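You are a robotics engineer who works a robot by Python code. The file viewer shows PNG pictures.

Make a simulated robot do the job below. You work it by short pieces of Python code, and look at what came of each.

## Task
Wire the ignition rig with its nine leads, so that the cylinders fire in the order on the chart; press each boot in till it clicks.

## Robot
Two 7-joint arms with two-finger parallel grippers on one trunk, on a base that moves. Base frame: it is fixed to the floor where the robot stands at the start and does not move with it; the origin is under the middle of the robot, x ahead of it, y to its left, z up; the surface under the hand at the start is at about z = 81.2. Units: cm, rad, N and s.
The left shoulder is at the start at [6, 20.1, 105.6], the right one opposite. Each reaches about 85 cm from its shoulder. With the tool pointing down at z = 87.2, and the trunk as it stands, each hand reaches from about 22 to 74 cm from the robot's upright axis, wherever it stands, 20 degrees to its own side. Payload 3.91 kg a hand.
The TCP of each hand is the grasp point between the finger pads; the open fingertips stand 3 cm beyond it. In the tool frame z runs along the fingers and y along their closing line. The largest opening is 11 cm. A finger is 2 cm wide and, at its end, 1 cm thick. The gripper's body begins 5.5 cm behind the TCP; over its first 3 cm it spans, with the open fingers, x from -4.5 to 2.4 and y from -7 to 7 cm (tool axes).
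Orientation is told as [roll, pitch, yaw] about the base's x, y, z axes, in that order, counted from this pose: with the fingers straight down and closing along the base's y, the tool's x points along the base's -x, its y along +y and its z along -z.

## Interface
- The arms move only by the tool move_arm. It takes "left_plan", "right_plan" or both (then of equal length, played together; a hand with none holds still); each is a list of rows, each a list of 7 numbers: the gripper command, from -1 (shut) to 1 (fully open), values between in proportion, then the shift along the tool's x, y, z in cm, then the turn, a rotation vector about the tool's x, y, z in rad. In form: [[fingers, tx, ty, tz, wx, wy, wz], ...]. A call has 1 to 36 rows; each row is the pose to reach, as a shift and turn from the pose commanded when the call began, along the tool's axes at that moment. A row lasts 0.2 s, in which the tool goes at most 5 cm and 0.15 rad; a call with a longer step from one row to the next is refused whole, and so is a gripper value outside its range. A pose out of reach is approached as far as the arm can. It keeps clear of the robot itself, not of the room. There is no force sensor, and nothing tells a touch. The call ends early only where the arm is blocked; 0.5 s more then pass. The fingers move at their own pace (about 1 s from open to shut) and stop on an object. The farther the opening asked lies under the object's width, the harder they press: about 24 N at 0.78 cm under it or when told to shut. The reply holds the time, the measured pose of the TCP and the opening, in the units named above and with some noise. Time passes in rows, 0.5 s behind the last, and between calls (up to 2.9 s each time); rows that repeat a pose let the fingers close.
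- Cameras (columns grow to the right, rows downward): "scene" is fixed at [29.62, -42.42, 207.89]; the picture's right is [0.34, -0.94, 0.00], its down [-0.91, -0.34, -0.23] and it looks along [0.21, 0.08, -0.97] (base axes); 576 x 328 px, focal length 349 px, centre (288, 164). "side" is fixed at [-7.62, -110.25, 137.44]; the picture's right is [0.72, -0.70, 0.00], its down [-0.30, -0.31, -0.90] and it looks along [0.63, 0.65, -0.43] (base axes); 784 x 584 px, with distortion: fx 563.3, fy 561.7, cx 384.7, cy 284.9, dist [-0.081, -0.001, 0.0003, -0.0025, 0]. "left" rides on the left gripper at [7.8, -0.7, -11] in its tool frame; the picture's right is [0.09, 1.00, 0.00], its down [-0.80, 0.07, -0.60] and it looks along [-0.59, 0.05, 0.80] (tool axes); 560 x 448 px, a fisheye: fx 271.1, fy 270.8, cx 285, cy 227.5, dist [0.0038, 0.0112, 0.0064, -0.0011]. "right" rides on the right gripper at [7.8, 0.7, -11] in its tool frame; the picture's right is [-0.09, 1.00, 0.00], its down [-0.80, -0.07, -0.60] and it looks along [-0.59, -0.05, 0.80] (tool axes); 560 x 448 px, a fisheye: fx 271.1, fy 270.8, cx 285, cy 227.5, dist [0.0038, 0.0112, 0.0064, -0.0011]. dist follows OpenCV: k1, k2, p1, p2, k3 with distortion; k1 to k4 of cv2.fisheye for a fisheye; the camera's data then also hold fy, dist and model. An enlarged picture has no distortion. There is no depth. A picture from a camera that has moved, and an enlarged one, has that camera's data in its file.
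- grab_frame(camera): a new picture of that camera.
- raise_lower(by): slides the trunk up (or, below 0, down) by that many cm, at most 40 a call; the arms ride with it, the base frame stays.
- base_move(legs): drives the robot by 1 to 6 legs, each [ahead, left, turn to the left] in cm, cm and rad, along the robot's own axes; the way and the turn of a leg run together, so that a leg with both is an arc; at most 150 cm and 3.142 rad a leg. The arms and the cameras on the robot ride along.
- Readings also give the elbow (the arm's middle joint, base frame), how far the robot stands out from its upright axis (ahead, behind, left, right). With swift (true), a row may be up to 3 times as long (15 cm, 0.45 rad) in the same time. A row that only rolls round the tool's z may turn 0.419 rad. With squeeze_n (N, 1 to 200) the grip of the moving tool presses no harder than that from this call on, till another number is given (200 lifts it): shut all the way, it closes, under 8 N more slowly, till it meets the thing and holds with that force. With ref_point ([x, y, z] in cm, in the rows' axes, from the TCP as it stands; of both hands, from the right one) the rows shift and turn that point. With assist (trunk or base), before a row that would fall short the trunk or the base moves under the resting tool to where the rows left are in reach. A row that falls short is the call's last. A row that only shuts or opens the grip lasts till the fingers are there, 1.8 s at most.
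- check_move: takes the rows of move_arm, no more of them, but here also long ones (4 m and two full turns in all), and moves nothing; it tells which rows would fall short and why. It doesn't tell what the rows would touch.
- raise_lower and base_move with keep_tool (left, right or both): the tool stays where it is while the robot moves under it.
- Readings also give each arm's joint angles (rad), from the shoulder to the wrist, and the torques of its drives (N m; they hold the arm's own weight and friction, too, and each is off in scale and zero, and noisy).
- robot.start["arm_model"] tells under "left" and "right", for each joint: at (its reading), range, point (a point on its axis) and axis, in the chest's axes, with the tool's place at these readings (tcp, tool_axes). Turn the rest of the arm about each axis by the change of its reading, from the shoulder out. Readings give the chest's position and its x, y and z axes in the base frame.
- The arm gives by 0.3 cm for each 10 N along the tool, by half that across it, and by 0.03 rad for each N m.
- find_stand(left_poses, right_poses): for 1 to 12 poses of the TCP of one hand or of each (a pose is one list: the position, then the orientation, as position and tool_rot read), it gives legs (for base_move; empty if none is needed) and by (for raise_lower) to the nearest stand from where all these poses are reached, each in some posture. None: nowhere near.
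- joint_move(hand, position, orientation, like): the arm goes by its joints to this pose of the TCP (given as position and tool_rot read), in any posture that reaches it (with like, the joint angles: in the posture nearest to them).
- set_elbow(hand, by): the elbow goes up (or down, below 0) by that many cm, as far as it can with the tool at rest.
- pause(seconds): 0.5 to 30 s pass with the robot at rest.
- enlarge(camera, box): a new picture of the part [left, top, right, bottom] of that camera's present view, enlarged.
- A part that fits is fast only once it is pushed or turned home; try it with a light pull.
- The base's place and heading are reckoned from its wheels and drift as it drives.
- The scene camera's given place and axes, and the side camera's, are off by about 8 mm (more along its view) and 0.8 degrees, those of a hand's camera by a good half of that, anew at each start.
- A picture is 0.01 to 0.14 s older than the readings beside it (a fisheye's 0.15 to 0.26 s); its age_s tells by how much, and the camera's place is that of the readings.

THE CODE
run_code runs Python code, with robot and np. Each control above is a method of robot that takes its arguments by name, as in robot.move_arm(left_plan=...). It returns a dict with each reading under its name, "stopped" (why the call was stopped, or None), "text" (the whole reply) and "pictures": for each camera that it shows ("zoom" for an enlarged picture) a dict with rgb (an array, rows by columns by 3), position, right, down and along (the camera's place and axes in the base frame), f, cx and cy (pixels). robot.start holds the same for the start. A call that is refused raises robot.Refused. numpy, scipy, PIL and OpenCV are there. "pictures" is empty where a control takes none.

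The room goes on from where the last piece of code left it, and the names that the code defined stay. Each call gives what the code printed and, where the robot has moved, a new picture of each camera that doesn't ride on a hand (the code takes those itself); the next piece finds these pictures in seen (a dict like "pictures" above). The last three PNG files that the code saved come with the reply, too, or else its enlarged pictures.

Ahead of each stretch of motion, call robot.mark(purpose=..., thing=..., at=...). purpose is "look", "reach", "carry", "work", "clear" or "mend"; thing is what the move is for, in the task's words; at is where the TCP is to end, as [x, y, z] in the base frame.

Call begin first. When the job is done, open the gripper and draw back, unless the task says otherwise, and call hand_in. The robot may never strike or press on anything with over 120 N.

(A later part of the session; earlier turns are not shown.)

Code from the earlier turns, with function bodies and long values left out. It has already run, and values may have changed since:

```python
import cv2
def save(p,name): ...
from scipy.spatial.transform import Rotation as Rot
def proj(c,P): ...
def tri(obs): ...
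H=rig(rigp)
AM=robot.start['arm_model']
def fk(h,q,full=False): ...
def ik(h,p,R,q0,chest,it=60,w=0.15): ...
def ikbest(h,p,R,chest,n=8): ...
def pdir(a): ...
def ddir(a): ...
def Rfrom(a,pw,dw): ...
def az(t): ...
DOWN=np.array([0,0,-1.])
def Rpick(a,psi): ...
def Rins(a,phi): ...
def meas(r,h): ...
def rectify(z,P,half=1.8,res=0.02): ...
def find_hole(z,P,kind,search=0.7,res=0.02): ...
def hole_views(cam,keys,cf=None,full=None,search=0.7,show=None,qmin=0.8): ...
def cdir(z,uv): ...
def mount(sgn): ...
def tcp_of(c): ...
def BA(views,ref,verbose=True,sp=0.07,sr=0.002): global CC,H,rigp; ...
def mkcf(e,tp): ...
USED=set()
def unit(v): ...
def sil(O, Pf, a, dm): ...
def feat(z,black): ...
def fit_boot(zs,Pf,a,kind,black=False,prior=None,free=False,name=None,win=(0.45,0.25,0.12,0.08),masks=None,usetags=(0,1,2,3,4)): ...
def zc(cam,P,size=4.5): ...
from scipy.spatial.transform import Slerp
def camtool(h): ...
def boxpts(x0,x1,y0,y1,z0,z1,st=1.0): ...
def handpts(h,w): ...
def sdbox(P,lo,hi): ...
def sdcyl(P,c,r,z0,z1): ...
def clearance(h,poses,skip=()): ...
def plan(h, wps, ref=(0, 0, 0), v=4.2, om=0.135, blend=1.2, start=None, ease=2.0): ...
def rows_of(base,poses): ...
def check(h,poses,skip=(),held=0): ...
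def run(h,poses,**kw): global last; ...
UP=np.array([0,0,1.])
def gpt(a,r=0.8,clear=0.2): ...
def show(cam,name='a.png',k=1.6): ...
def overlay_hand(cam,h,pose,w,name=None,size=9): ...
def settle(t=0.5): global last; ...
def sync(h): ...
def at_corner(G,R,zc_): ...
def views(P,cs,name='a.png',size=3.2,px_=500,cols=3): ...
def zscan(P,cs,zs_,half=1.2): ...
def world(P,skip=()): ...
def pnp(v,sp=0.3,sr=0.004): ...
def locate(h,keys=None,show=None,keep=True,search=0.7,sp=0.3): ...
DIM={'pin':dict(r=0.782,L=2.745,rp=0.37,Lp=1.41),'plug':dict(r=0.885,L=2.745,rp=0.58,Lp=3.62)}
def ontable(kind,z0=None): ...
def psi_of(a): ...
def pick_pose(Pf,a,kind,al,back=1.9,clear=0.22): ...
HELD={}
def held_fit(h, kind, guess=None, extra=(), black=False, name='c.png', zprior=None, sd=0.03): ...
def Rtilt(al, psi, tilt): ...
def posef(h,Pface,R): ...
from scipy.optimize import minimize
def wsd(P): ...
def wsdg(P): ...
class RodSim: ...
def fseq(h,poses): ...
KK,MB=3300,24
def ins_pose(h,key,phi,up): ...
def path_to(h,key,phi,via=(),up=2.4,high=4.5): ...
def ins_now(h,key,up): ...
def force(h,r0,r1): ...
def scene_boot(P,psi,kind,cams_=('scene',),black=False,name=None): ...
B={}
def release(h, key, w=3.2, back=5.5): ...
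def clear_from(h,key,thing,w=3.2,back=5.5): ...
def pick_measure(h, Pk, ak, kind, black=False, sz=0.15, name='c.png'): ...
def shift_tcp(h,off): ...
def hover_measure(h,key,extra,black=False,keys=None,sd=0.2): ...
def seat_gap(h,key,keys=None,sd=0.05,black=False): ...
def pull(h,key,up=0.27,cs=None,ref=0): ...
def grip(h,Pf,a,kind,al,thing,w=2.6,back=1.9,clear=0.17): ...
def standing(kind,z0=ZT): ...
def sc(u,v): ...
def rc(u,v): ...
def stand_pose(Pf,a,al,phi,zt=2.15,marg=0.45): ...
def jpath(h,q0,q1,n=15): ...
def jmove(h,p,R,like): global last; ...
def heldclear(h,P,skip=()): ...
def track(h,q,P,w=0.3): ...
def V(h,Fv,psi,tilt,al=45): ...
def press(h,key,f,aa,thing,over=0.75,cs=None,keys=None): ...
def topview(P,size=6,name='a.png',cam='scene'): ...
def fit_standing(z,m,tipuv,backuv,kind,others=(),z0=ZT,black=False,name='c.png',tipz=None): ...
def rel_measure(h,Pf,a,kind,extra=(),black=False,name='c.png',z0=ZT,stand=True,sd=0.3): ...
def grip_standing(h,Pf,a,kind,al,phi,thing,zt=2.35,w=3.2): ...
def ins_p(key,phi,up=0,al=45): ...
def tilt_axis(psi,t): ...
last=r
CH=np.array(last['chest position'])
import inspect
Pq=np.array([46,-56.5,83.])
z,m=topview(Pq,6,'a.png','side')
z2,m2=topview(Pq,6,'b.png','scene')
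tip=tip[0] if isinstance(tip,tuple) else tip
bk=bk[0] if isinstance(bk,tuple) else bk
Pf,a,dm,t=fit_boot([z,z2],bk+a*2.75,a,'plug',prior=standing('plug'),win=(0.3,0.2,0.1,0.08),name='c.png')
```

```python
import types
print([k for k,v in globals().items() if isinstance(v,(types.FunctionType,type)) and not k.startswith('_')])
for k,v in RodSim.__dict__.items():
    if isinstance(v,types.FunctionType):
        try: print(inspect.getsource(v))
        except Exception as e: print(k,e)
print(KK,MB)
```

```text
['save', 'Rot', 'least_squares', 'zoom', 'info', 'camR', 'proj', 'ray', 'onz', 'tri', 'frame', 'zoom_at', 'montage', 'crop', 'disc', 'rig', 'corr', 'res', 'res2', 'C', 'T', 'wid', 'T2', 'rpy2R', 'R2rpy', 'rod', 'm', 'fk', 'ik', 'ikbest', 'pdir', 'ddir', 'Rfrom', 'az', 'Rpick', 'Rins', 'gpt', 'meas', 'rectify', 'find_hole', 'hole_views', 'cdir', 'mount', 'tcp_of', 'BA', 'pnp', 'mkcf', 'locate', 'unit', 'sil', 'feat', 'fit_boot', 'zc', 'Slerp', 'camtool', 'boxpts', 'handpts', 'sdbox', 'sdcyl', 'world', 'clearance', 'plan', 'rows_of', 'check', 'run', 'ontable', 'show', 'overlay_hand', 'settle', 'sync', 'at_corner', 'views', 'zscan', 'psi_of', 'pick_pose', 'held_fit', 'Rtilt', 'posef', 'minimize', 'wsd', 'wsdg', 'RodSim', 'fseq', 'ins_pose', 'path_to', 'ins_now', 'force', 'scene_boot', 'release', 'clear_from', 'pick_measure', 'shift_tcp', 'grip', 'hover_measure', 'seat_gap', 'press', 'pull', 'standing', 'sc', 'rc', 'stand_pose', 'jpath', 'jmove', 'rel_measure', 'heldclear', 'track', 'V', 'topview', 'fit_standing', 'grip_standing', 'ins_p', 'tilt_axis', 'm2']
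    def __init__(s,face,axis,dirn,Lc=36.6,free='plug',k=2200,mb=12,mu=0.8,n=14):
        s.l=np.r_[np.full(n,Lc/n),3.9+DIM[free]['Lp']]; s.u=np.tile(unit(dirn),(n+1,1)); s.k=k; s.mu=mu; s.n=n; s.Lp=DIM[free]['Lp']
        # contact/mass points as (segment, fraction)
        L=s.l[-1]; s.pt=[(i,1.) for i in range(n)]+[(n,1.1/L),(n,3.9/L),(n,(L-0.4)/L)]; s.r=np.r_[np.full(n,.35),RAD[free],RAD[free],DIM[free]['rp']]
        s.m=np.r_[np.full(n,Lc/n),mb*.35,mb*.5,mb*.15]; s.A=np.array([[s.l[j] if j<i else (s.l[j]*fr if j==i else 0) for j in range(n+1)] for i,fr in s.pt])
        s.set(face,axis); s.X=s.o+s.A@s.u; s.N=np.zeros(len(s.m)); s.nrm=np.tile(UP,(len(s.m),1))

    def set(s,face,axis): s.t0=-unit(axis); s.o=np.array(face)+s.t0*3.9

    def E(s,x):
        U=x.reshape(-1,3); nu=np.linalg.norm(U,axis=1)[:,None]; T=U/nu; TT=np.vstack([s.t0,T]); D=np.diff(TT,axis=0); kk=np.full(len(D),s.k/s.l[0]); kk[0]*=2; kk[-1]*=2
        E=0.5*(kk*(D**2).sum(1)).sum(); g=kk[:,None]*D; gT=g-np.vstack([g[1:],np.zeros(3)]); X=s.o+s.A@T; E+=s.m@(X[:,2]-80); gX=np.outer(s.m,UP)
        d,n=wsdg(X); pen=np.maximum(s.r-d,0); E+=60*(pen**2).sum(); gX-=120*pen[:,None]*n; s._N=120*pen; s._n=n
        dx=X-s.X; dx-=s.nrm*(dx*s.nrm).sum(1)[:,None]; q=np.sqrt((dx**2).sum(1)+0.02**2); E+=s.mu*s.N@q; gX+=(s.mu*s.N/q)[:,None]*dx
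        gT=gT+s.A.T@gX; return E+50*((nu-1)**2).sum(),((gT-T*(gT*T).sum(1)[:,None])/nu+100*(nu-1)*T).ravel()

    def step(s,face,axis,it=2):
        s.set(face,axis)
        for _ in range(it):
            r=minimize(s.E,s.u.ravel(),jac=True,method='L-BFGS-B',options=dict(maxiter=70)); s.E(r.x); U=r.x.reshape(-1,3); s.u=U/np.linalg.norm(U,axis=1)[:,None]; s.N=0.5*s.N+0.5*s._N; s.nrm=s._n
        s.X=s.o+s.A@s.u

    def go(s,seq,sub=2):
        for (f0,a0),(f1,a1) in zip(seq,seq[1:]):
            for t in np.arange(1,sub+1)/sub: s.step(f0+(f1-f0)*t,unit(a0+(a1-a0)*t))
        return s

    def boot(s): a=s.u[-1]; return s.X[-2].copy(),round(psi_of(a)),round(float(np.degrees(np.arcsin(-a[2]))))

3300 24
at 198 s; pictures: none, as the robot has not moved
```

```python
class Arch:
    # cable clamped in two boots (face, axis); no twist
    def __init__(s,f0,a0,f1,a1,bulge=UP,n=18,Lc=36.4,k=KK):
        s.n=n; s.l=Lc/n; s.k=k; s.ends(f0,a0,f1,a1); t=np.linspace(0,1,n+1)[:,None]; hh=np.sqrt(max(Lc**2-((s.o1-s.o0)**2).sum(),1))/2
        X=s.o0+(s.o1-s.o0)*t+np.sin(np.pi*t)*hh*unit(np.array(bulge,float)); U=np.diff(X,axis=0); s.u=U/np.linalg.norm(U,axis=1)[:,None]; s.obs=None; s.solve(600)
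    def ends(s,f0,a0,f1,a1): s.t0=-unit(a0); s.o0=np.array(f0)+s.t0*3.9; s.t1=unit(a1); s.o1=np.array(f1)-s.t1*3.9
    def E(s,x):
        U=x.reshape(-1,3); nu=np.linalg.norm(U,axis=1)[:,None]; T=U/nu; D=np.diff(np.vstack([s.t0,T,s.t1]),axis=0); kk=np.full(len(D),s.k/s.l); kk[0]*=2; kk[-1]*=2
        E=0.5*(kk*(D**2).sum(1)).sum(); g=kk[:,None]*D; gT=g[:-1]-g[1:]; X=s.o0+np.cumsum(T,0)*s.l; E+=s.l*(X[:,2]-80).sum(); gX=np.tile(UP*s.l,(s.n,1))
        e=X[-1]-s.o1; E+=400*e@e; gX[-1]+=800*e; s.F=800*e
        d,nn=wsdg(X); pen=np.maximum(0.35-d,0); E+=60*(pen**2).sum(); gX-=120*pen[:,None]*nn
        gT=gT+np.cumsum(gX[::-1],0)[::-1]*s.l; return E+500*((nu-1)**2).sum(),((gT-T*(gT*T).sum(1)[:,None])/nu+1000*(nu-1)*T).ravel()
    def solve(s,it=200):
        r=minimize(s.E,s.u.ravel(),jac=True,method='L-BFGS-B',options=dict(maxiter=it)); s.E(r.x); U=r.x.reshape(-1,3); s.u=U/np.linalg.norm(U,axis=1)[:,None]; s.X=np.vstack([s.o0,s.o0+np.cumsum(s.u,0)*s.l]); return s
    def pts(s,k=4):
        X=np.vstack([s.o0-s.t0*3.9,s.X,s.o1+s.t1*3.9]); t=np.arange(len(X)); tt=np.linspace(0,len(X)-1,k*len(X)); return np.array([np.interp(tt,t,X[:,i]) for i in range(3)]).T
CAB={}
def cab_update():
    for n,(k0,k1) in {'T90':('T90','W5'),'T135':('T135','W1'),'TC':('TC','COIL')}.items(): CAB[n]=Arch(H[k0],DOWN,H[k1],DOWN)
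cab_update()
B['T0']=B.get('T0',(np.array([75,-2,83.]),unit([0.2,0.5,-0.82]),'plug'))
for k in('T315','T45','T0'): CAB[k]=Arch(H[k],DOWN,B[k][0],B[k][1])
def drawcab(cam,P,size,name,keys=None):
    z=zc(cam,P,size); im=z['rgb'].copy(); k=900/im.shape[1]; im=cv2.resize(im,None,fx=k,fy=k,interpolation=cv2.INTER_CUBIC)
    for n in keys or CAB:
        for u in proj(z,CAB[n].pts(2)): cv2.circle(im,(int(u[0]*k),int(u[1]*k)),2,(0,255,0),-1)
    save(im,name); return z
drawcab('side',np.array([56,-35,95.]),14,'a.png'); drawcab('scene',np.array([62,-25,95.]),18,'b.png')
print({k:round(c.X[:,2].max(),1) for k,c in CAB.items()})
```

```text
{'T90': np.float64(106.8), 'T135': np.float64(106.8), 'TC': np.float64(109.6), 'T315': np.float64(102.4), 'T45': np.float64(101.8), 'T0': np.float64(100.3)}
at 198 s; pictures: a.png, b.png
```

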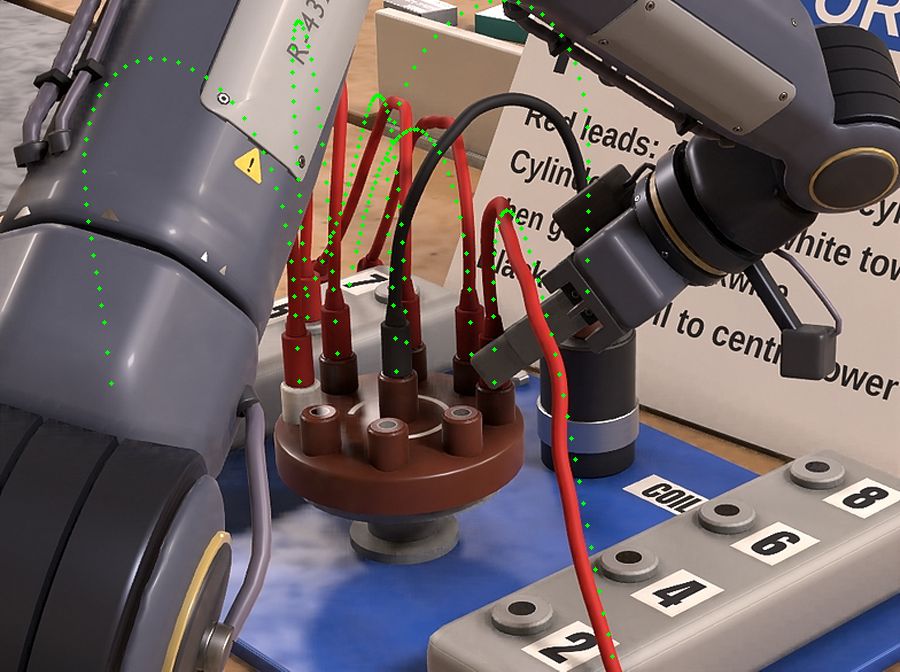

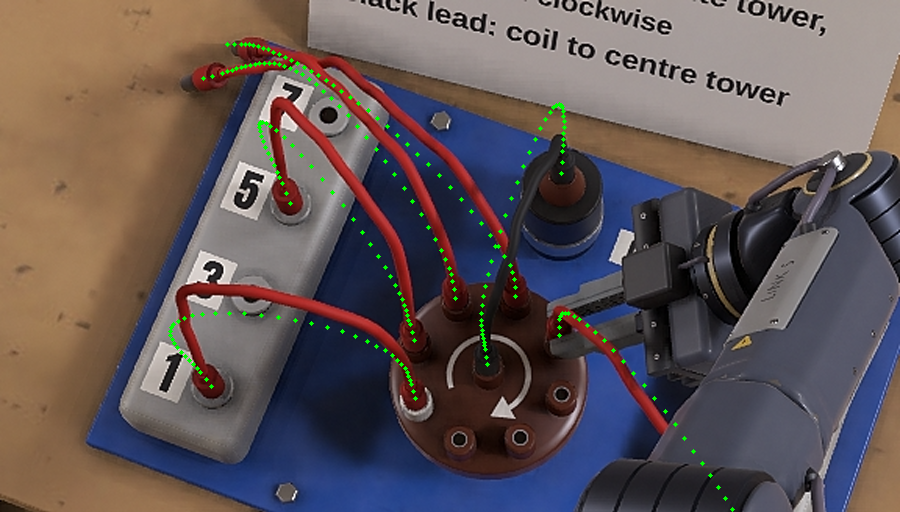

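```python
from scipy.spatial import cKDTree
CAB['TC']=Arch(H['TC'],DOWN,H['COIL'],DOWN,Lc=25.6)
def cabclear(h,P,skip=(),held=0,lim=4):
    best={}
    for n,c in CAB.items():
        if n in skip: continue
        tr=cKDTree(c.pts())
        for i,(p,R,w) in enumerate(P):
            parts=dict(handpts(h,max(w,held)))
            if held: f,a,kind=HELD[h]; parts['boot']=np.array([f+a*s for s in np.linspace(-3.9,DIM[kind]['Lp'],8)])
            for pn,X in parts.items():
                d=tr.query(X@R.T+p)[0].min()-0.35
                if d<best.get((n,pn),(lim,))[0]: best[(n,pn)]=(round(float(d),1),i)
    return best
h='right'; Pf,a,_=B['T315']; phi=-92
p,R,f=stand_pose(Pf,a,45,phi,zt=2.35); pa=p-R[:,2]*3.0
rel,bk=release(h,'T315',3.2,5.5); print(bk[0],pa)
Rm=Slerp([0,1],Rot.from_matrix([bk[1],R]))
wps=[bk,(np.array([62,-49,98.]),Rm(0.3).as_matrix(),3.2),(np.array([54.5,-58,95.]),Rm(0.75).as_matrix(),3.2),(pa-R[:,2]*2+[0,-0.5,0],R,3.2),(pa,R,3.2,0.6)]
P=rel+plan(h,wps,start=rel[-1],blend=0.9); check(h,P,skip=('T315',)); print(cabclear(h,P[3:])); Q=track(h,np.array(last['right_joint angles']),P)
```

```text
[ 63.569 -38.976  97.447] [ 49.448 -56.31   89.56 ]
rows 13 clear {('finger', 'T315'): (0.37, 0), ('finger', 'bootT0'): (1.33, 1), ('finger', 'T270'): (0.76, 1)}
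every row is in reach
{('T315', 'finger'): (1.5, 9), ('T315', 'body'): (3.3, 0)}
max err 0.00 margin [1.418 0.903 1.283 0.618 0.525 0.399 2.15 ] end [-0.833  0.962 -1.275  2.035 -2.199 -1.103  0.77 ]
at 198 s; pictures: scene, side
```

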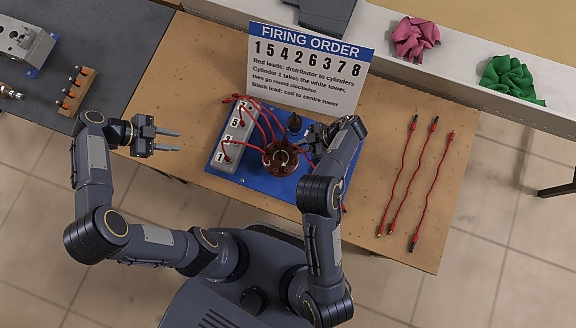

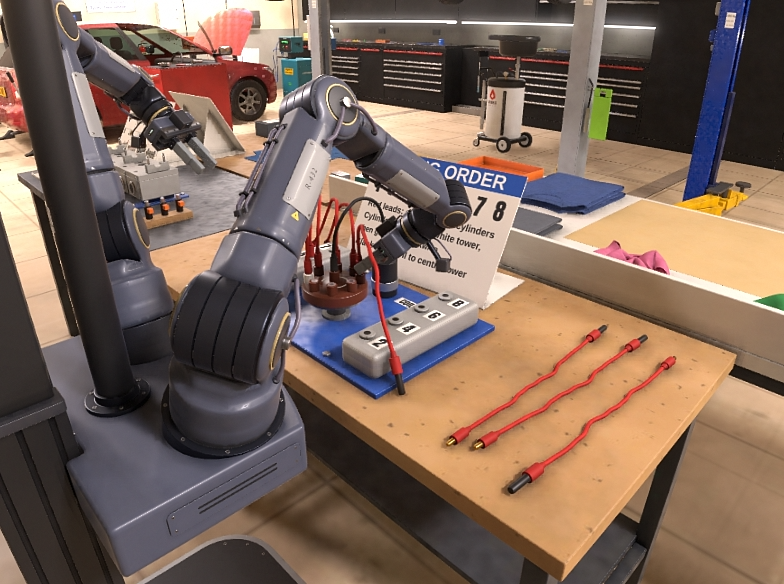

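```python
robot.mark(purpose='clear',thing='red lead (distributor boot)',at=list(map(float,bk[0]))); run(h,P[:4]); USED.add('T315')
robot.mark(purpose='reach',thing='red lead (plug boot)',at=list(map(float,pa))); run(h,P[4:]); settle()
P1,a1=rel_measure(h,Pf,a,'plug',extra=()); show('right','a.png',1.5)
```

```text
t 199.2 stopped None pos [ 62.57 -38.04  97.21] err [-0.644  0.717  0.376] [0.004 0.003 0.002] w 3.22 q [-0.611, 1.093, -0.894, 1.297, -2.0, -1.648, 0.817]
t 201.9 stopped None pos [ 48.88 -55.85  90.14] err [-0.568  0.46   0.58 ] [ 0.006  0.001 -0.002] w 3.22 q [-0.873, 0.984, -1.326, 2.061, -2.169, -1.138, 0.742]
right holes W8 | rms 0.0 corr [ 0.48  -0.249 -0.283  0.    -0.     0.   ] vs cmd [-0.14   0.209  0.321] [0.004 0.001 0.   ]
seen [ 48.643 -55.593  83.145] [-0.16  -0.461 -0.873] d [ 0.109 -0.016  0.073] [ 0.004  0.017 -0.01 ] in tool [ 1.42  -0.308  6.63 ] [ 0.696 -0.005  0.718] tip [ 48.062 -57.261  79.985]
at 202 s; pictures: scene, side, c.png, a.png
```

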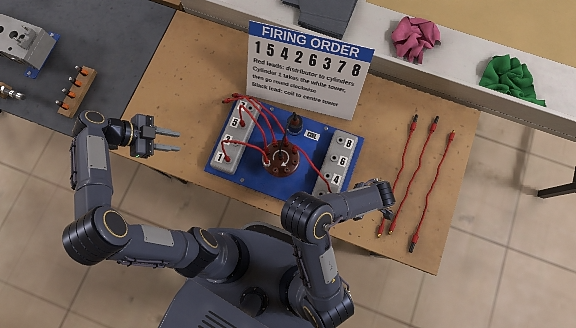

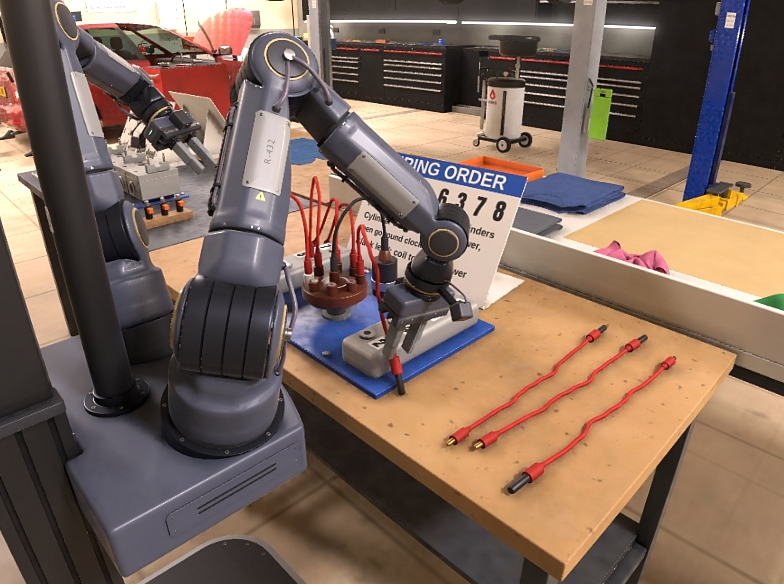

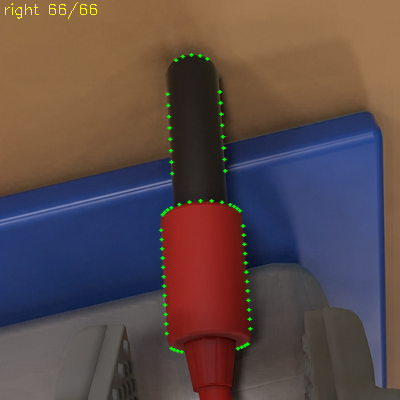

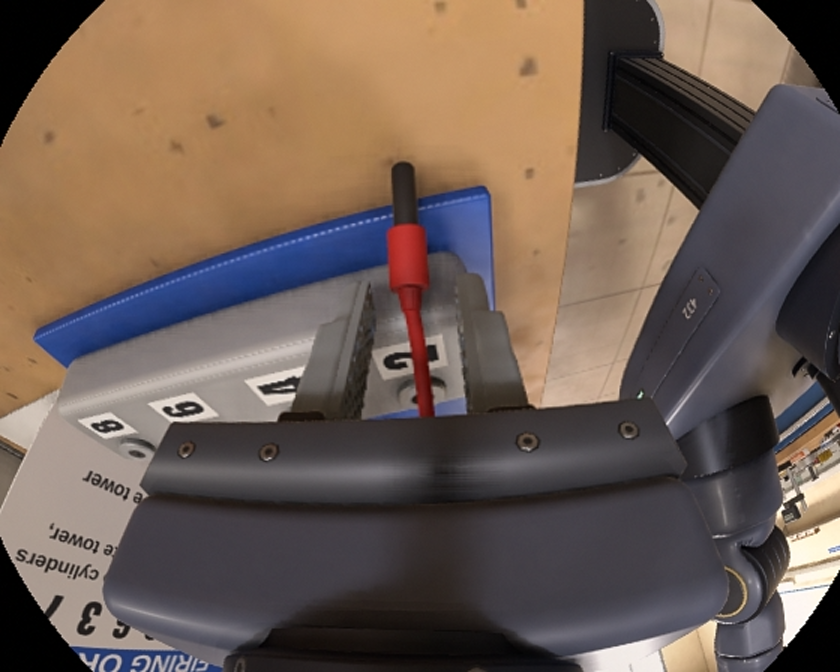

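```python
th='red lead (plug boot)'
p,R,f=grip_standing(h,P1,a,'plug',45,phi,th)
w=last[h+'_width']; print(w)
if 1.4<w<1.9:
    via=[(p+[0,-0.4,3.5],R,0),V(h,[52.5,-54,91.5],-90,75)]
    P=path_to(h,'W6',-85,via,up=4.6,high=6.0); check(h,P,held=1.65); print(heldclear(h,P)); print(cabclear(h,P,skip=('T315',),held=1.65))
```

```text
{('finger', 'bank'): (0.69, 2)}
t 204.1 stopped None pos [ 48.67 -55.29  86.79] err [-0.523  0.192  0.013] [-0.002  0.008 -0.004] w 1.69 q [-0.82, 1.044, -1.236, 2.075, -2.089, -1.068, 0.702]
1.69
rows 9 clear {('finger', 'bank'): (0.86, 0)}
every row is in reach
{'bank': (0.71, 0), 'W6': (0.7, 8)}
{}
at 204 s; pictures: scene, side
```

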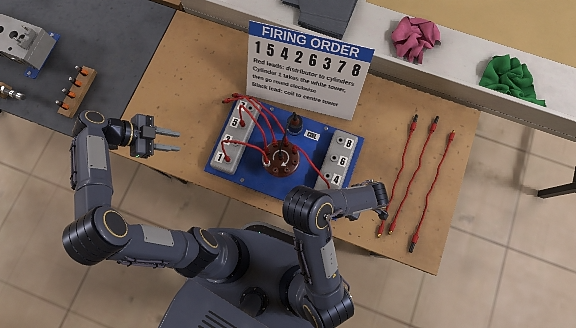

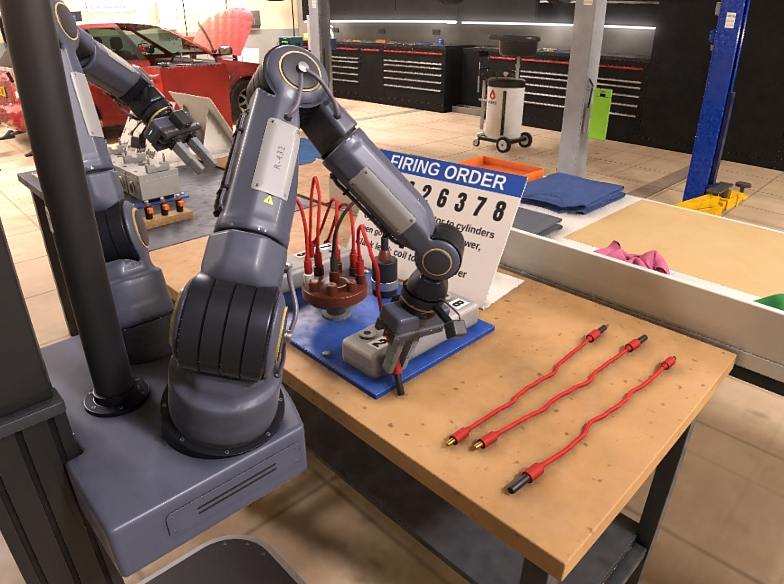

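```python
via=[(p+[0,-0.6,3.5],R,0),V(h,[52.5,-54.5,91.7],-88,75)]
P=path_to(h,'W6',-72,via,up=4.6,high=6.0); r=check(h,P,held=1.65); print(heldclear(h,P))
assert 'every row' in r['text']
robot.mark(purpose='carry',thing=th,at=list(map(float,P[-1][0]))); run(h,P); settle(); HOV=last
f,aa=hover_measure(h,'W6',['side'],keys=['W2','W4','W6','W8','T270','T225']); views(H['W6']+UP*3,[h,'side','scene'],size=4.5,name='a.png')
```

```text
rows 10 clear {('finger', 'bank'): (0.9, 0)}
every row is in reach
{'table': (0.93, 0), 'bank': (0.71, 0), 'W6': (0.7, 9)}
t 206.5 stopped None pos [ 63.89 -48.02  94.73] err [-0.48   0.408  0.114] [0.002 0.006 0.001] w 1.69 q [-0.476, 1.049, -0.958, 1.372, -2.054, -1.59, 0.681]
right holes W2 W4 W6 W8 | rms 0.3 corr [ 0.489 -0.416 -0.259 -0.    -0.003 -0.001] vs cmd [-0.061 -0.081 -0.189] [-0.003  0.001 -0.002]
held face [1.053 0.01  3.499] axis [0.704 0.009 0.71 ] alpha 44.7 d [-0.09   0.01   0.006]
face [-0.092 -0.029  4.466] axis [-0.011 -0.002 -1.   ] tip [-0.133 -0.036  0.847]
at 207 s; pictures: scene, side, c.png, a.png
```

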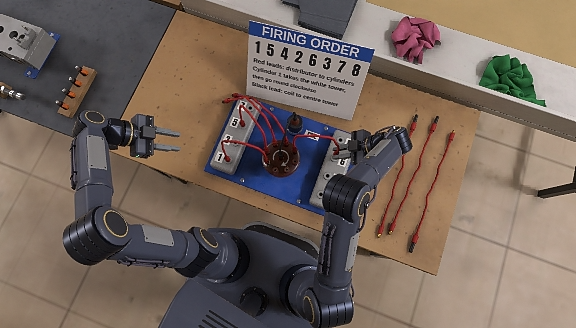

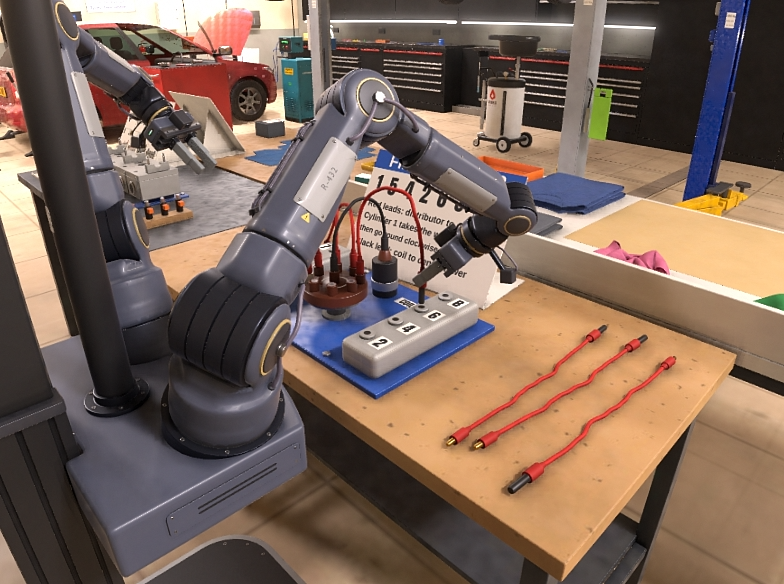

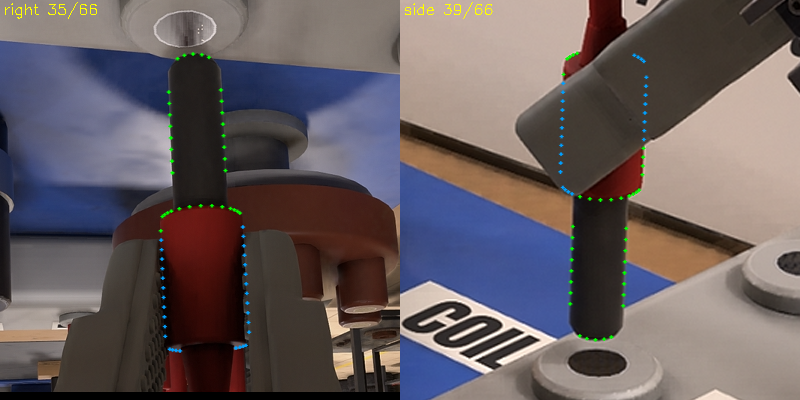

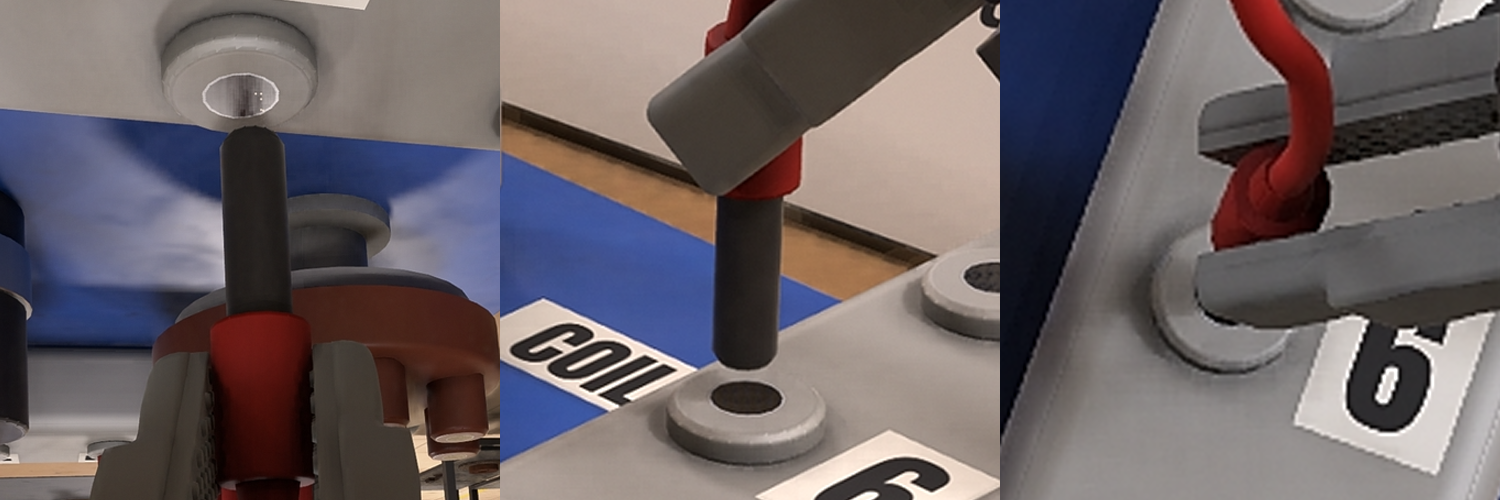

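```python
d=press(h,'W6',f,aa,th,cs=[h,'side'],keys=['W2','W4','W8','T270','T225'])
if d[2]<0.15: pull(h,'W6',cs=[h,'side'])
```

```text
t 209.4 stopped None pos [ 63.88 -48.1   90.12] err [-0.485  0.385  0.906] [0.01  0.012 0.008] w 1.67 q [-0.421, 1.131, -0.915, 1.363, -2.018, -1.538, 0.614]
right holes W2 W4 W8 | rms 0.4 corr [ 0.545 -0.388 -0.387 -0.    -0.003 -0.004] vs cmd [ 0.047 -0.018  0.695] [0.007 0.006 0.004]
  face rel. seat [ 0.021  0.004 -0.04 ] force [-10.383  -8.123  35.53 ]
t 210.0 stopped None pos [ 63.87 -48.07  90.12] err [-0.495  0.415 -0.114] [0.004 0.013 0.006] w 1.67 q [-0.426, 1.124, -0.916, 1.372, -2.023, -1.531, 0.616]
right holes W8 W2 | rms 0.1 corr [ 0.47  -0.496 -0.252 -0.    -0.005  0.002] vs cmd [ 0.045 -0.008 -0.317] [0.002 0.007 0.005]
  face rel. seat [ 0.014 -0.005 -0.04 ] force [-3.808 -0.416  1.194]
at 210 s; pictures: scene, side, a.png, b.png
```

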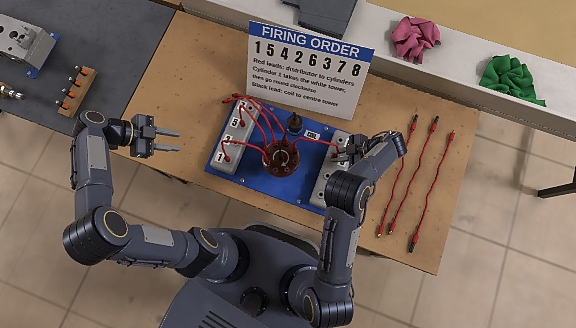

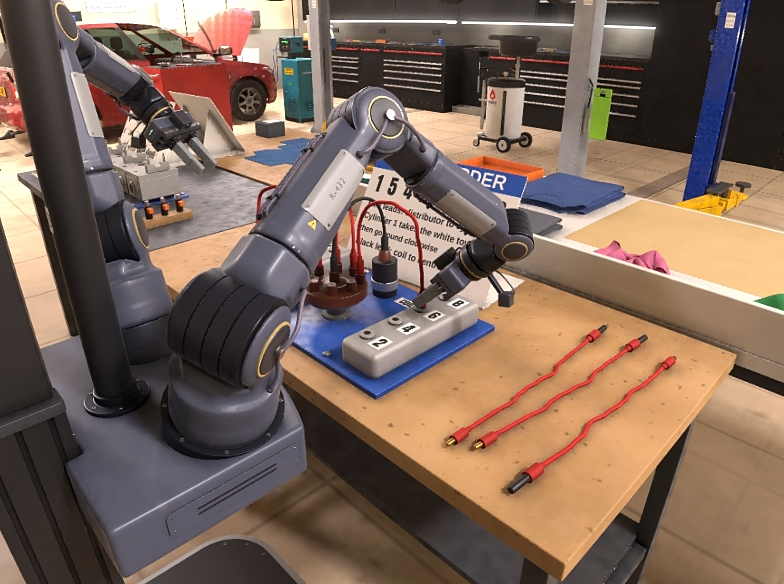

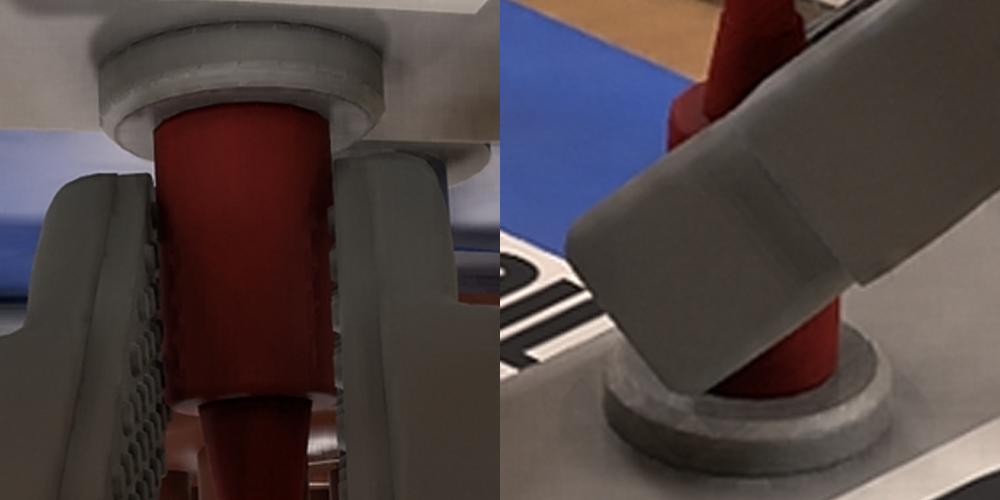

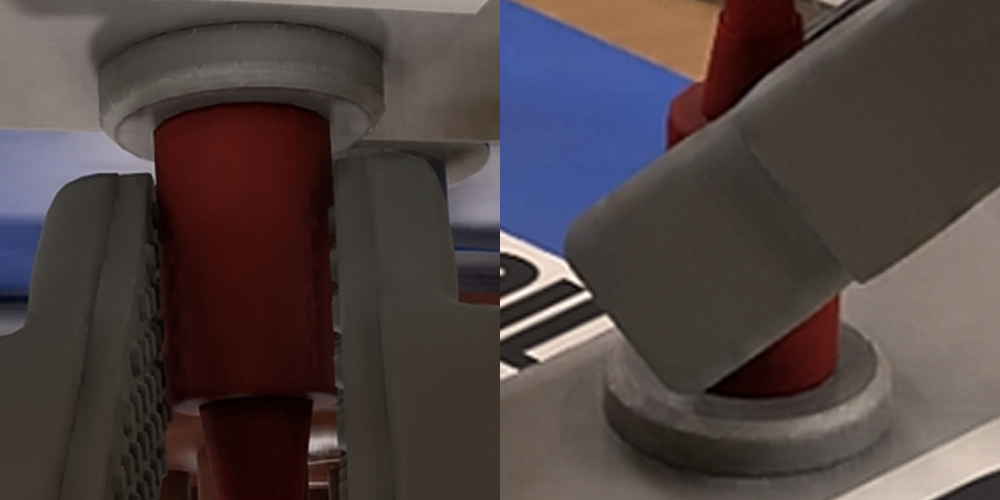

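```python
CAB['T315']=Arch(H['T315'],DOWN,H['W6'],DOWN)
print(AM['right']['rg'].T); print(CH)
q=np.array(last['right_joint angles']); Pk,ak,_=B['R2n']; pp,Rp=pick_pose(Pk,ak,'pin',45); print(pp,Rp)
def iks(h,p,R,n=24):
    m=AM[h]; rng=np.random.default_rng(1); out=[]
    for i in range(n):
        q0=np.array(m['at'])+(rng.normal(size=7)*[.5,.4,.6,.3,1.6,.9,1.8] if i else 0); q0=np.clip(q0,m['rg'][:,0],m['rg'][:,1]); q,e=ik(h,p,R,q0,CH)
        if e<0.1 and all(np.abs(q-o).max()>0.7 for o in out): out.append(q)
    for o in out: print(np.round(o,2),'mg %.2f'%np.min(np.minimum(o-m['rg'][:,0],m['rg'][:,1]-o)))
    return out
S=iks('right',pp+UP*2.4,Rp)
for ph in(200,215,235):
    print(ph); Rr=Rins(45,ph); iks('right',H['T270']+UP*2-Rr@np.array([1.1,0,3.5]),Rr)
```

```text
[[-2.251 -1.466 -2.566  0.035 -2.862 -2.007 -3.002]
 [ 2.251  2.059  2.566  2.653  2.862  2.007  3.002]]
[ 12.32 -38.09 105.44]
[ 48.064 -70.984  82.743] [[-0.707  0.001 -0.707]
 [ 0.001  1.     0.001]
 [ 0.707  0.    -0.707]]
[ 0.11  0.89 -0.3   1.54 -0.28  1.42 -0.09] mg 0.59
[ 0.64  0.93  0.51  1.54 -0.74  1.65  0.3 ] mg 0.36
[-0.33  1.21 -1.1   1.54  0.33  1.43 -0.64] mg 0.57
200
[-0.64  0.62  0.03  2.18 -2.07  0.52  2.16] mg 0.47
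[-0.47  0.63  0.23  2.18  1.11 -0.62 -1.07] mg 0.47
[-1.2   0.73 -0.64  2.18  0.49 -0.22 -0.18] mg 0.47
[ 0.2   1.05  1.11  2.18 -2.09  1.23  1.67] mg 0.47
[ 1.77 -0.85  2.27  2.18 -0.33 -0.2   0.73] mg 0.29
[-1.42  0.9  -0.94  2.18 -0.57 -0.23  1.01] mg 0.47
215
[-1.18  0.74 -0.78  2.2  -0.75 -0.33  0.77] mg 0.46
[-0.1   0.64  0.52  2.2   0.98 -0.5  -1.35] mg 0.46
[-0.18  0.61  0.42  2.2  -2.2   0.45  1.86] mg 0.46
[ 0.39  1.08  1.21  2.2  -2.08  1.04  1.32] mg 0.46
[ 1.9  -0.79  2.27  2.2  -0.85 -0.38  0.9 ] mg 0.29
[-0.7   0.58 -0.2   2.2   0.36 -0.25 -0.54] mg 0.46
[-1.34  0.89 -1.01  2.2   2.17  0.5  -2.04] mg 0.46
235
[-0.13  0.57  0.28  2.13 -0.07 -0.05 -0.63] mg 0.53
[ 0.02  0.61  0.47  2.13  1.06 -0.11 -1.81] mg 0.52
[-0.21  0.56  0.19  2.13 -0.79 -0.07  0.11] mg 0.53
[ 0.56  1.1   1.27  2.13 -1.83  0.77  0.72] mg 0.53
[-0.16  0.57  0.24  2.13  2.71  0.05  2.88] mg 0.13
[-0.73  0.6  -0.44  2.13 -1.35 -0.36  0.82] mg 0.53
[-0.91  0.67 -0.66  2.13  1.79  0.49 -2.25] mg 0.53
[-0.01  0.6   0.43  2.13 -2.17  0.09  1.43] mg 0.53
at 210 s; pictures: none, as the robot has not moved
```

```python
for k in('R2n','R3n'):
    P_,a_,t=scene_boot(B[k][0],psi_of(B[k][1]),'pin',cams_=('scene','side'),name='c.png' if k=='R2n' else None); print(k,P_,psi_of(a_),P_-B[k][0])
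rel,bk=release(h,'W6',3.2,5.5); print('rot',np.degrees(Rot.from_matrix(Rp@bk[1].T).magnitude()),Rot.from_matrix(Rp@bk[1].T).as_rotvec())
Rm=Slerp([0,1],Rot.from_matrix([bk[1],Rp]))
wps=[bk,(np.array([58,-63,95.]),Rm(0.5).as_matrix(),3.1),(pp+UP*6+[1.5,0,0],Rp,3.0),(pp+UP*2.4,Rp,3.0,0.6)]
P=rel+plan(h,wps,start=rel[-1],blend=0.9); check(h,P,skip=('W6',)); print(cabclear(h,P[3:])); Q=track(h,np.array(last['right_joint angles']),P); print(np.round(Q[::3],2))
```

```text
R2n [ 44.751 -70.982  80.497] 179.96230968450678 [ 0.001 -0.    -0.001]
R3n [ 47.067 -74.383  80.492] 174.6069195793178 [ 0.003  0.007 -0.005]
rot 131.0400301656709 [-1.428  1.051 -1.445]
rows 24 clear {('finger', 'bank'): (0.96, 1), ('finger', 'W6'): (0.43, 0)}
every row is in reach
{('T315', 'finger'): (2.3, 0)}
max err 0.00 margin [1.677 0.534 1.033 1.109 0.376 0.325 0.807] end [-0.423  1.525 -1.482  1.544 -2.456 -1.606  2.195]
[[-0.41  1.12 -0.9   1.35 -2.03 -1.52  0.62]
 [-0.36  1.05 -0.9   1.29 -2.12 -1.59  0.68]
 [-0.44  0.99 -1.03  1.38 -2.22 -1.54  0.95]
 [-0.52  1.02 -1.2   1.45 -2.31 -1.54  1.22]
 [-0.57  1.1  -1.35  1.48 -2.38 -1.58  1.47]
 [-0.57  1.23 -1.45  1.51 -2.42 -1.61  1.71]
 [-0.52  1.37 -1.51  1.51 -2.46 -1.65  1.96]
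 [-0.44  1.49 -1.53  1.51 -2.49 -1.68  2.19]]
at 210 s; pictures: scene, side, c.png
```

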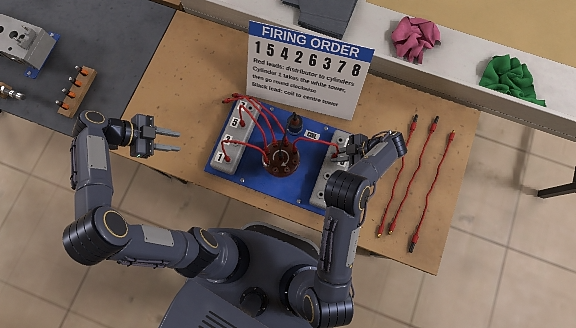

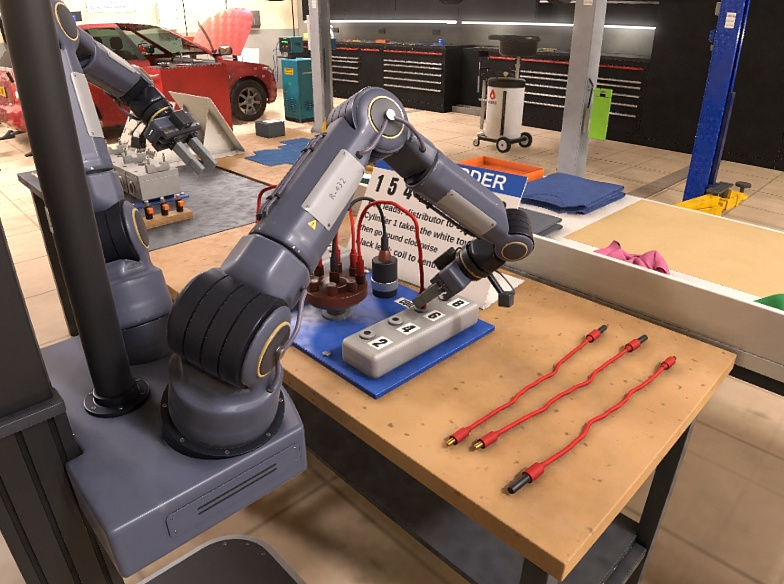

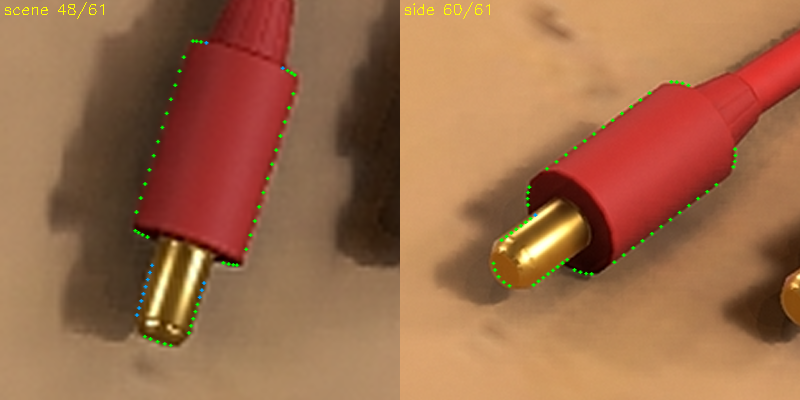

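```python
P_app=P; q_pick=Q[-1]
HELD_save=HELD[h]
HELD[h]=(Rp.T@(Pk-pp),Rp.T@ak,'pin'); print(HELD[h])
def tryroute(vias,key,phi,Pk=Pk,ak=ak,dirn=None,q0=None,start=None,up=2.4,high=4.5):
    p,R=ins_pose(h,key,phi,up); P=plan(h,list(vias)+[(p+UP*(high-up),R,0),(p,R,0,0.5)],ref=HELD[h][0],start=start)
    print('rows',len(P),clearance(h,[(a_,b_,1.45) for a_,b_,_ in P]),heldclear(h,P),cabclear(h,P,held=1.45,lim=2.5)); Q=track(h,q0,P)
    s=RodSim(Pk,ak,dirn if dirn is not None else -ak,k=KK,mb=MB); seq=[(Pk,ak)]+fseq(h,P); tr=[]
    for i in range(len(seq)-1):
        s.go(seq[i:i+2]); tr.append(s.boot())
    s.go([seq[-1],(H[key],DOWN)]); print([ (np.round(t[0]).tolist(),t[1],t[2]) for t in tr[::3]]); print('land',s.boot()); return P,Q,s
st=(pp,Rp,0)
P,Q,s=tryroute([(pp+UP*3,Rp,0),V(h,[42,-66,96],190,30),V(h,[41,-52,104],210,60),V(h,[48,-40,100],220,85)],'T270',222,q0=q_pick,start=st); print(np.round(Q[::3],2))
HELD[h]=HELD_save
```

```text
(array([ 0.756, -0.   ,  3.931]), array([0.708, 0.   , 0.706]), 'pin')
rows 20 {('finger', 'table'): (1.18, 0)} {'table': (0.96, 0), 'T270': (0.92, 19)} {}
max err 0.00 margin [0.442 0.516 0.355 0.289 0.402 0.424 0.795] end [-1.453  1.2   -1.349  2.199 -1.122 -0.954  1.322]
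[([89.0, -71.0, 80.0], 0, -2), ([85.0, -71.0, 81.0], -7, 6), ([78.0, -68.0, 82.0], -19, 29), ([69.0, -60.0, 83.0], -37, 51), ([67.0, -55.0, 83.0], -52, 62), ([67.0, -55.0, 83.0], -67, 69), ([67.0, -55.0, 83.0], -64, 78)]
land (array([ 67.303, -55.494,  83.125]), -64, 79)
[[-0.41  1.54 -1.46  1.54 -2.44 -1.58  2.21]
 [-0.72  1.32 -1.65  1.85 -2.45 -1.48  2.03]
 [-1.15  1.16 -1.95  2.09 -2.44 -1.43  1.89]
 [-1.6   1.15 -2.18  2.2  -2.35 -1.47  1.86]
 [-1.8   1.19 -2.09  2.31 -2.   -1.33  1.8 ]
 [-1.71  1.17 -1.7   2.33 -1.47 -1.08  1.55]
 [-1.47  1.21 -1.38  2.2  -1.14 -0.97  1.35]]
at 210 s; pictures: none, as the robot has not moved
```

```python
HELD[h]=(Rp.T@(Pk-pp),Rp.T@ak,'pin')
for vias,phi in [([(pp+UP*3,Rp,0),V(h,[37,-63,93],175,20),V(h,[33,-47,101],170,35),V(h,[46,-39,102],200,75)],215),
                 ([(pp+UP*3,Rp,0),V(h,[36,-66,96],180,15),V(h,[33,-54,108],180,35),V(h,[47,-41,106],200,75)],215),
                 ([(pp+UP*3,Rp,0),V(h,[33,-66,92],180,15),V(h,[30,-46,98],165,25),V(h,[46,-38,100],195,70)],210)]:
    P,Q,s=tryroute(vias,'T270',phi,q0=q_pick,start=st); print(np.round(Q[::4],2)); print('wrist dist',min(np.linalg.norm(p-R[:,2]*21-[18.3,-58.2,105.6]) for p,R,w in P))
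HELD[h]=HELD_save
```

```text
rows 23 {('finger', 'table'): (1.2, 0)} {'table': (0.98, 0), 'T270': (0.92, 22)} {}
max err 0.00 margin [0.332 0.516 0.512 0.414 0.404 0.252 0.323] end [-1.536  1.284 -1.386  2.213 -1.085 -0.907  1.486]
[([89.0, -71.0, 80.0], 0, -2), ([83.0, -71.0, 80.0], -7, 4), ([75.0, -68.0, 81.0], -18, 18), ([67.0, -63.0, 82.0], -32, 33), ([65.0, -60.0, 82.0], -50, 45), ([64.0, -55.0, 83.0], -68, 57), ([65.0, -55.0, 83.0], -93, 65), ([65.0, -56.0, 83.0], -71, 80)]
land (array([ 64.594, -56.1  ,  83.141]), -71, 81)
[[-0.41  1.54 -1.46  1.54 -2.44 -1.58  2.21]
 [-0.86  1.31 -1.71  2.04 -2.44 -1.5   2.13]
 [-1.51  1.32 -2.    2.23 -2.44 -1.68  2.46]
 [-1.84  1.37 -2.04  2.17 -2.25 -1.62  2.64]
 [-1.92  1.4  -1.96  2.21 -1.93 -1.28  2.37]
 [-1.6   1.3  -1.49  2.21 -1.21 -0.95  1.63]]
wrist dist 28.206374710201818
rows 23 {('finger', 'table'): (1.2, 0)} {'table': (0.98, 0), 'T270': (0.92, 22)} {}
max err 0.00 margin [0.397 0.516 0.284 0.437 0.207 0.175 0.605] end [-1.536  1.282 -1.386  2.213 -1.085 -0.906  1.485]
[([89.0, -71.0, 80.0], 0, -2), ([83.0, -71.0, 80.0], -5, 5), ([73.0, -69.0, 81.0], -13, 23), ([63.0, -63.0, 83.0], -27, 51), ([60.0, -58.0, 83.0], -60, 65), ([61.0, -55.0, 83.0], -83, 69), ([62.0, -55.0, 83.0], -122, 71), ([61.0, -56.0, 83.0], -81, 86)]
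land (array([ 61.158, -55.742,  83.162]), -82, 87)
[[-0.41  1.54 -1.46  1.54 -2.44 -1.58  2.21]
 [-0.8   1.31 -1.74  1.97 -2.54 -1.54  2.04]
 [-1.39  1.23 -2.17  2.11 -2.65 -1.74  2.16]
 [-1.76  1.27 -2.23  2.07 -2.41 -1.7   2.4 ]
 [-1.85  1.34 -2.03  2.15 -1.94 -1.3   2.27]
 [-1.6   1.29 -1.5   2.21 -1.21 -0.95  1.62]]
wrist dist 28.76855389590237
rows 24 {('finger', 'table'): (1.21, 0)} {'table': (0.99, 0), 'T270': (0.92, 23)} {}
max err 0.00 margin [0.36  0.516 0.636 0.353 0.355 0.216 0.243] end [-1.585  1.314 -1.389  2.215 -1.081 -0.839  1.601]
[([89.0, -71.0, 80.0], 0, -2), ([81.0, -71.0, 80.0], -5, 3), ([73.0, -69.0, 81.0], -14, 11), ([67.0, -66.0, 81.0], -28, 20), ([65.0, -63.0, 82.0], -44, 30), ([64.0, -60.0, 82.0], -63, 42), ([65.0, -57.0, 83.0], -79, 53), ([65.0, -58.0, 83.0], -82, 68)]
land (array([ 64.886, -58.12 ,  83.041]), -72, 72)
[[-0.41  1.54 -1.46  1.54 -2.44 -1.58  2.21]
 [-0.8   1.34 -1.7   2.09 -2.49 -1.43  1.99]
 [-1.36  1.35 -1.91  2.3  -2.47 -1.66  2.33]
 [-1.78  1.36 -1.92  2.21 -2.29 -1.72  2.76]
 [-1.88  1.41 -1.9   2.15 -2.05 -1.42  2.61]
 [-1.74  1.35 -1.61  2.21 -1.47 -0.94  2.02]]
wrist dist 26.85885041686061
at 210 s; pictures: none, as the robot has not moved
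```

```python
HELD[h]=(Rp.T@(Pk-pp),Rp.T@ak,'pin')
for vias,phi in [([(pp+UP*3,Rp,0),V(h,[39,-66,100],180,5),V(h,[35,-57,116],170,15),V(h,[39,-48,112],160,40),V(h,[50,-38,102],190,78)],210),
                 ([(pp+UP*3,Rp,0),V(h,[37,-67,98],180,5),V(h,[33,-58,113],175,20),V(h,[39,-49,110],170,45),V(h,[50,-39,102],195,80)],215),
                 ([(pp+UP*3,Rp,0),V(h,[40,-64,102],175,5),V(h,[39,-50,118],150,15),V(h,[47,-40,108],150,55)],195)]:
    P,Q,s=tryroute(vias,'T270',phi,q0=q_pick,start=st); print(np.round(Q[::4],2)); print('wrist dist',min(np.linalg.norm(p-R[:,2]*21-[18.3,-58.2,105.6]) for p,R,w in P))
HELD[h]=HELD_save
```

```text
rows 26 {('finger', 'table'): (1.26, 0)} {'T270': (0.92, 25)} {}
max err 4.56 margin [0.407 0.517 0.39  0.438 0.001 0.    0.1  ] end [-1.589  1.335 -1.403  2.215 -1.081 -0.859  1.615]
[([89.0, -71.0, 80.0], 0, -2), ([84.0, -71.0, 80.0], -5, 5), ([75.0, -69.0, 82.0], -10, 26), ([63.0, -65.0, 83.0], -18, 59), ([55.0, -60.0, 83.0], -54, 80), ([56.0, -58.0, 83.0], -104, 75), ([57.0, -57.0, 83.0], -120, 65), ([58.0, -57.0, 83.0], -128, 67), ([57.0, -57.0, 83.0], -90, 80)]
land (array([ 57.109, -57.417,  83.141]), -91, 81)
[[-0.41  1.54 -1.46  1.54 -2.44 -1.59  2.21]
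 [-0.72  1.32 -1.7   1.78 -2.63 -1.7   2.1 ]
 [-1.1   1.13 -2.02  1.79 -2.81 -1.98  2.22]
 [-1.54  1.03 -2.12  1.76 -2.67 -2.01  2.79]
 [-1.72  1.32 -2.13  1.93 -2.28 -1.69  2.83]
 [-1.84  1.47 -1.9   2.13 -1.84 -1.2   2.53]
 [-1.6   1.36 -1.44  2.21 -1.11 -0.89  1.66]]
wrist dist 28.728326049008107
rows 25 {('finger', 'table'): (1.21, 0)} {'table': (0.99, 0), 'T270': (0.92, 24)} {}
max err 0.17 margin [0.408 0.516 0.32  0.432 0.035 0.    0.323] end [-1.538  1.295 -1.394  2.213 -1.084 -0.918  1.493]
[([89.0, -71.0, 80.0], 0, -2), ([83.0, -71.0, 80.0], -4, 5), ([74.0, -69.0, 81.0], -9, 23), ([62.0, -65.0, 83.0], -19, 55), ([58.0, -61.0, 83.0], -53, 72), ([58.0, -59.0, 83.0], -93, 69), ([60.0, -57.0, 83.0], -108, 66), ([60.0, -57.0, 83.0], -116, 73), ([60.0, -58.0, 83.0], -84, 78)]
land (array([ 59.589, -57.636,  83.129]), -84, 80)
[[-0.41  1.54 -1.46  1.54 -2.44 -1.58  2.21]
 [-0.72  1.34 -1.71  1.85 -2.62 -1.65  2.06]
 [-1.16  1.17 -2.09  1.92 -2.8  -1.88  2.13]
 [-1.56  1.2  -2.24  1.89 -2.59 -1.93  2.55]
 [-1.78  1.36 -2.12  2.05 -2.19 -1.54  2.61]
 [-1.8   1.38 -1.78  2.22 -1.61 -1.05  2.16]
 [-1.54  1.3  -1.39  2.21 -1.08 -0.92  1.49]]
wrist dist 28.660829133569653
rows 27 {('finger', 'table'): (1.26, 0)} {'T270': (0.92, 26)} {}
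max err 11.42 margin [0.482 0.34  0.213 0.474 0.127 0.    0.   ] end [-1.72   1.457 -1.423  2.179 -1.207 -0.694  2.089]
[([89.0, -71.0, 80.0], 0, -2), ([85.0, -71.0, 80.0], -5, 5), ([77.0, -69.0, 82.0], -11, 26), ([67.0, -66.0, 83.0], -20, 53), ([55.0, -58.0, 84.0], -35, 86), ([58.0, -55.0, 83.0], -124, 82), ([58.0, -55.0, 83.0], -140, 69), ([59.0, -55.0, 83.0], -150, 63), ([58.0, -56.0, 83.0], -147, 81)]
land (array([ 57.628, -55.867,  83.162]), -96, 88)
[[-0.41  1.54 -1.46  1.54 -2.44 -1.59  2.21]
 [-0.7   1.31 -1.68  1.74 -2.62 -1.75  2.18]
 [-1.06  1.06 -1.87  1.72 -2.73 -2.01  2.53]
 [-1.38  0.98 -2.01  1.56 -2.55 -2.01  3.  ]
 [-1.43  1.58 -2.31  1.71 -2.08 -2.01  3.  ]
 [-1.68  1.66 -2.02  1.95 -1.86 -1.48  2.95]
 [-1.75  1.54 -1.57  2.16 -1.35 -0.84  2.28]]
wrist dist 29.8143440702022
at 210 s; pictures: none, as the robot has not moved
```

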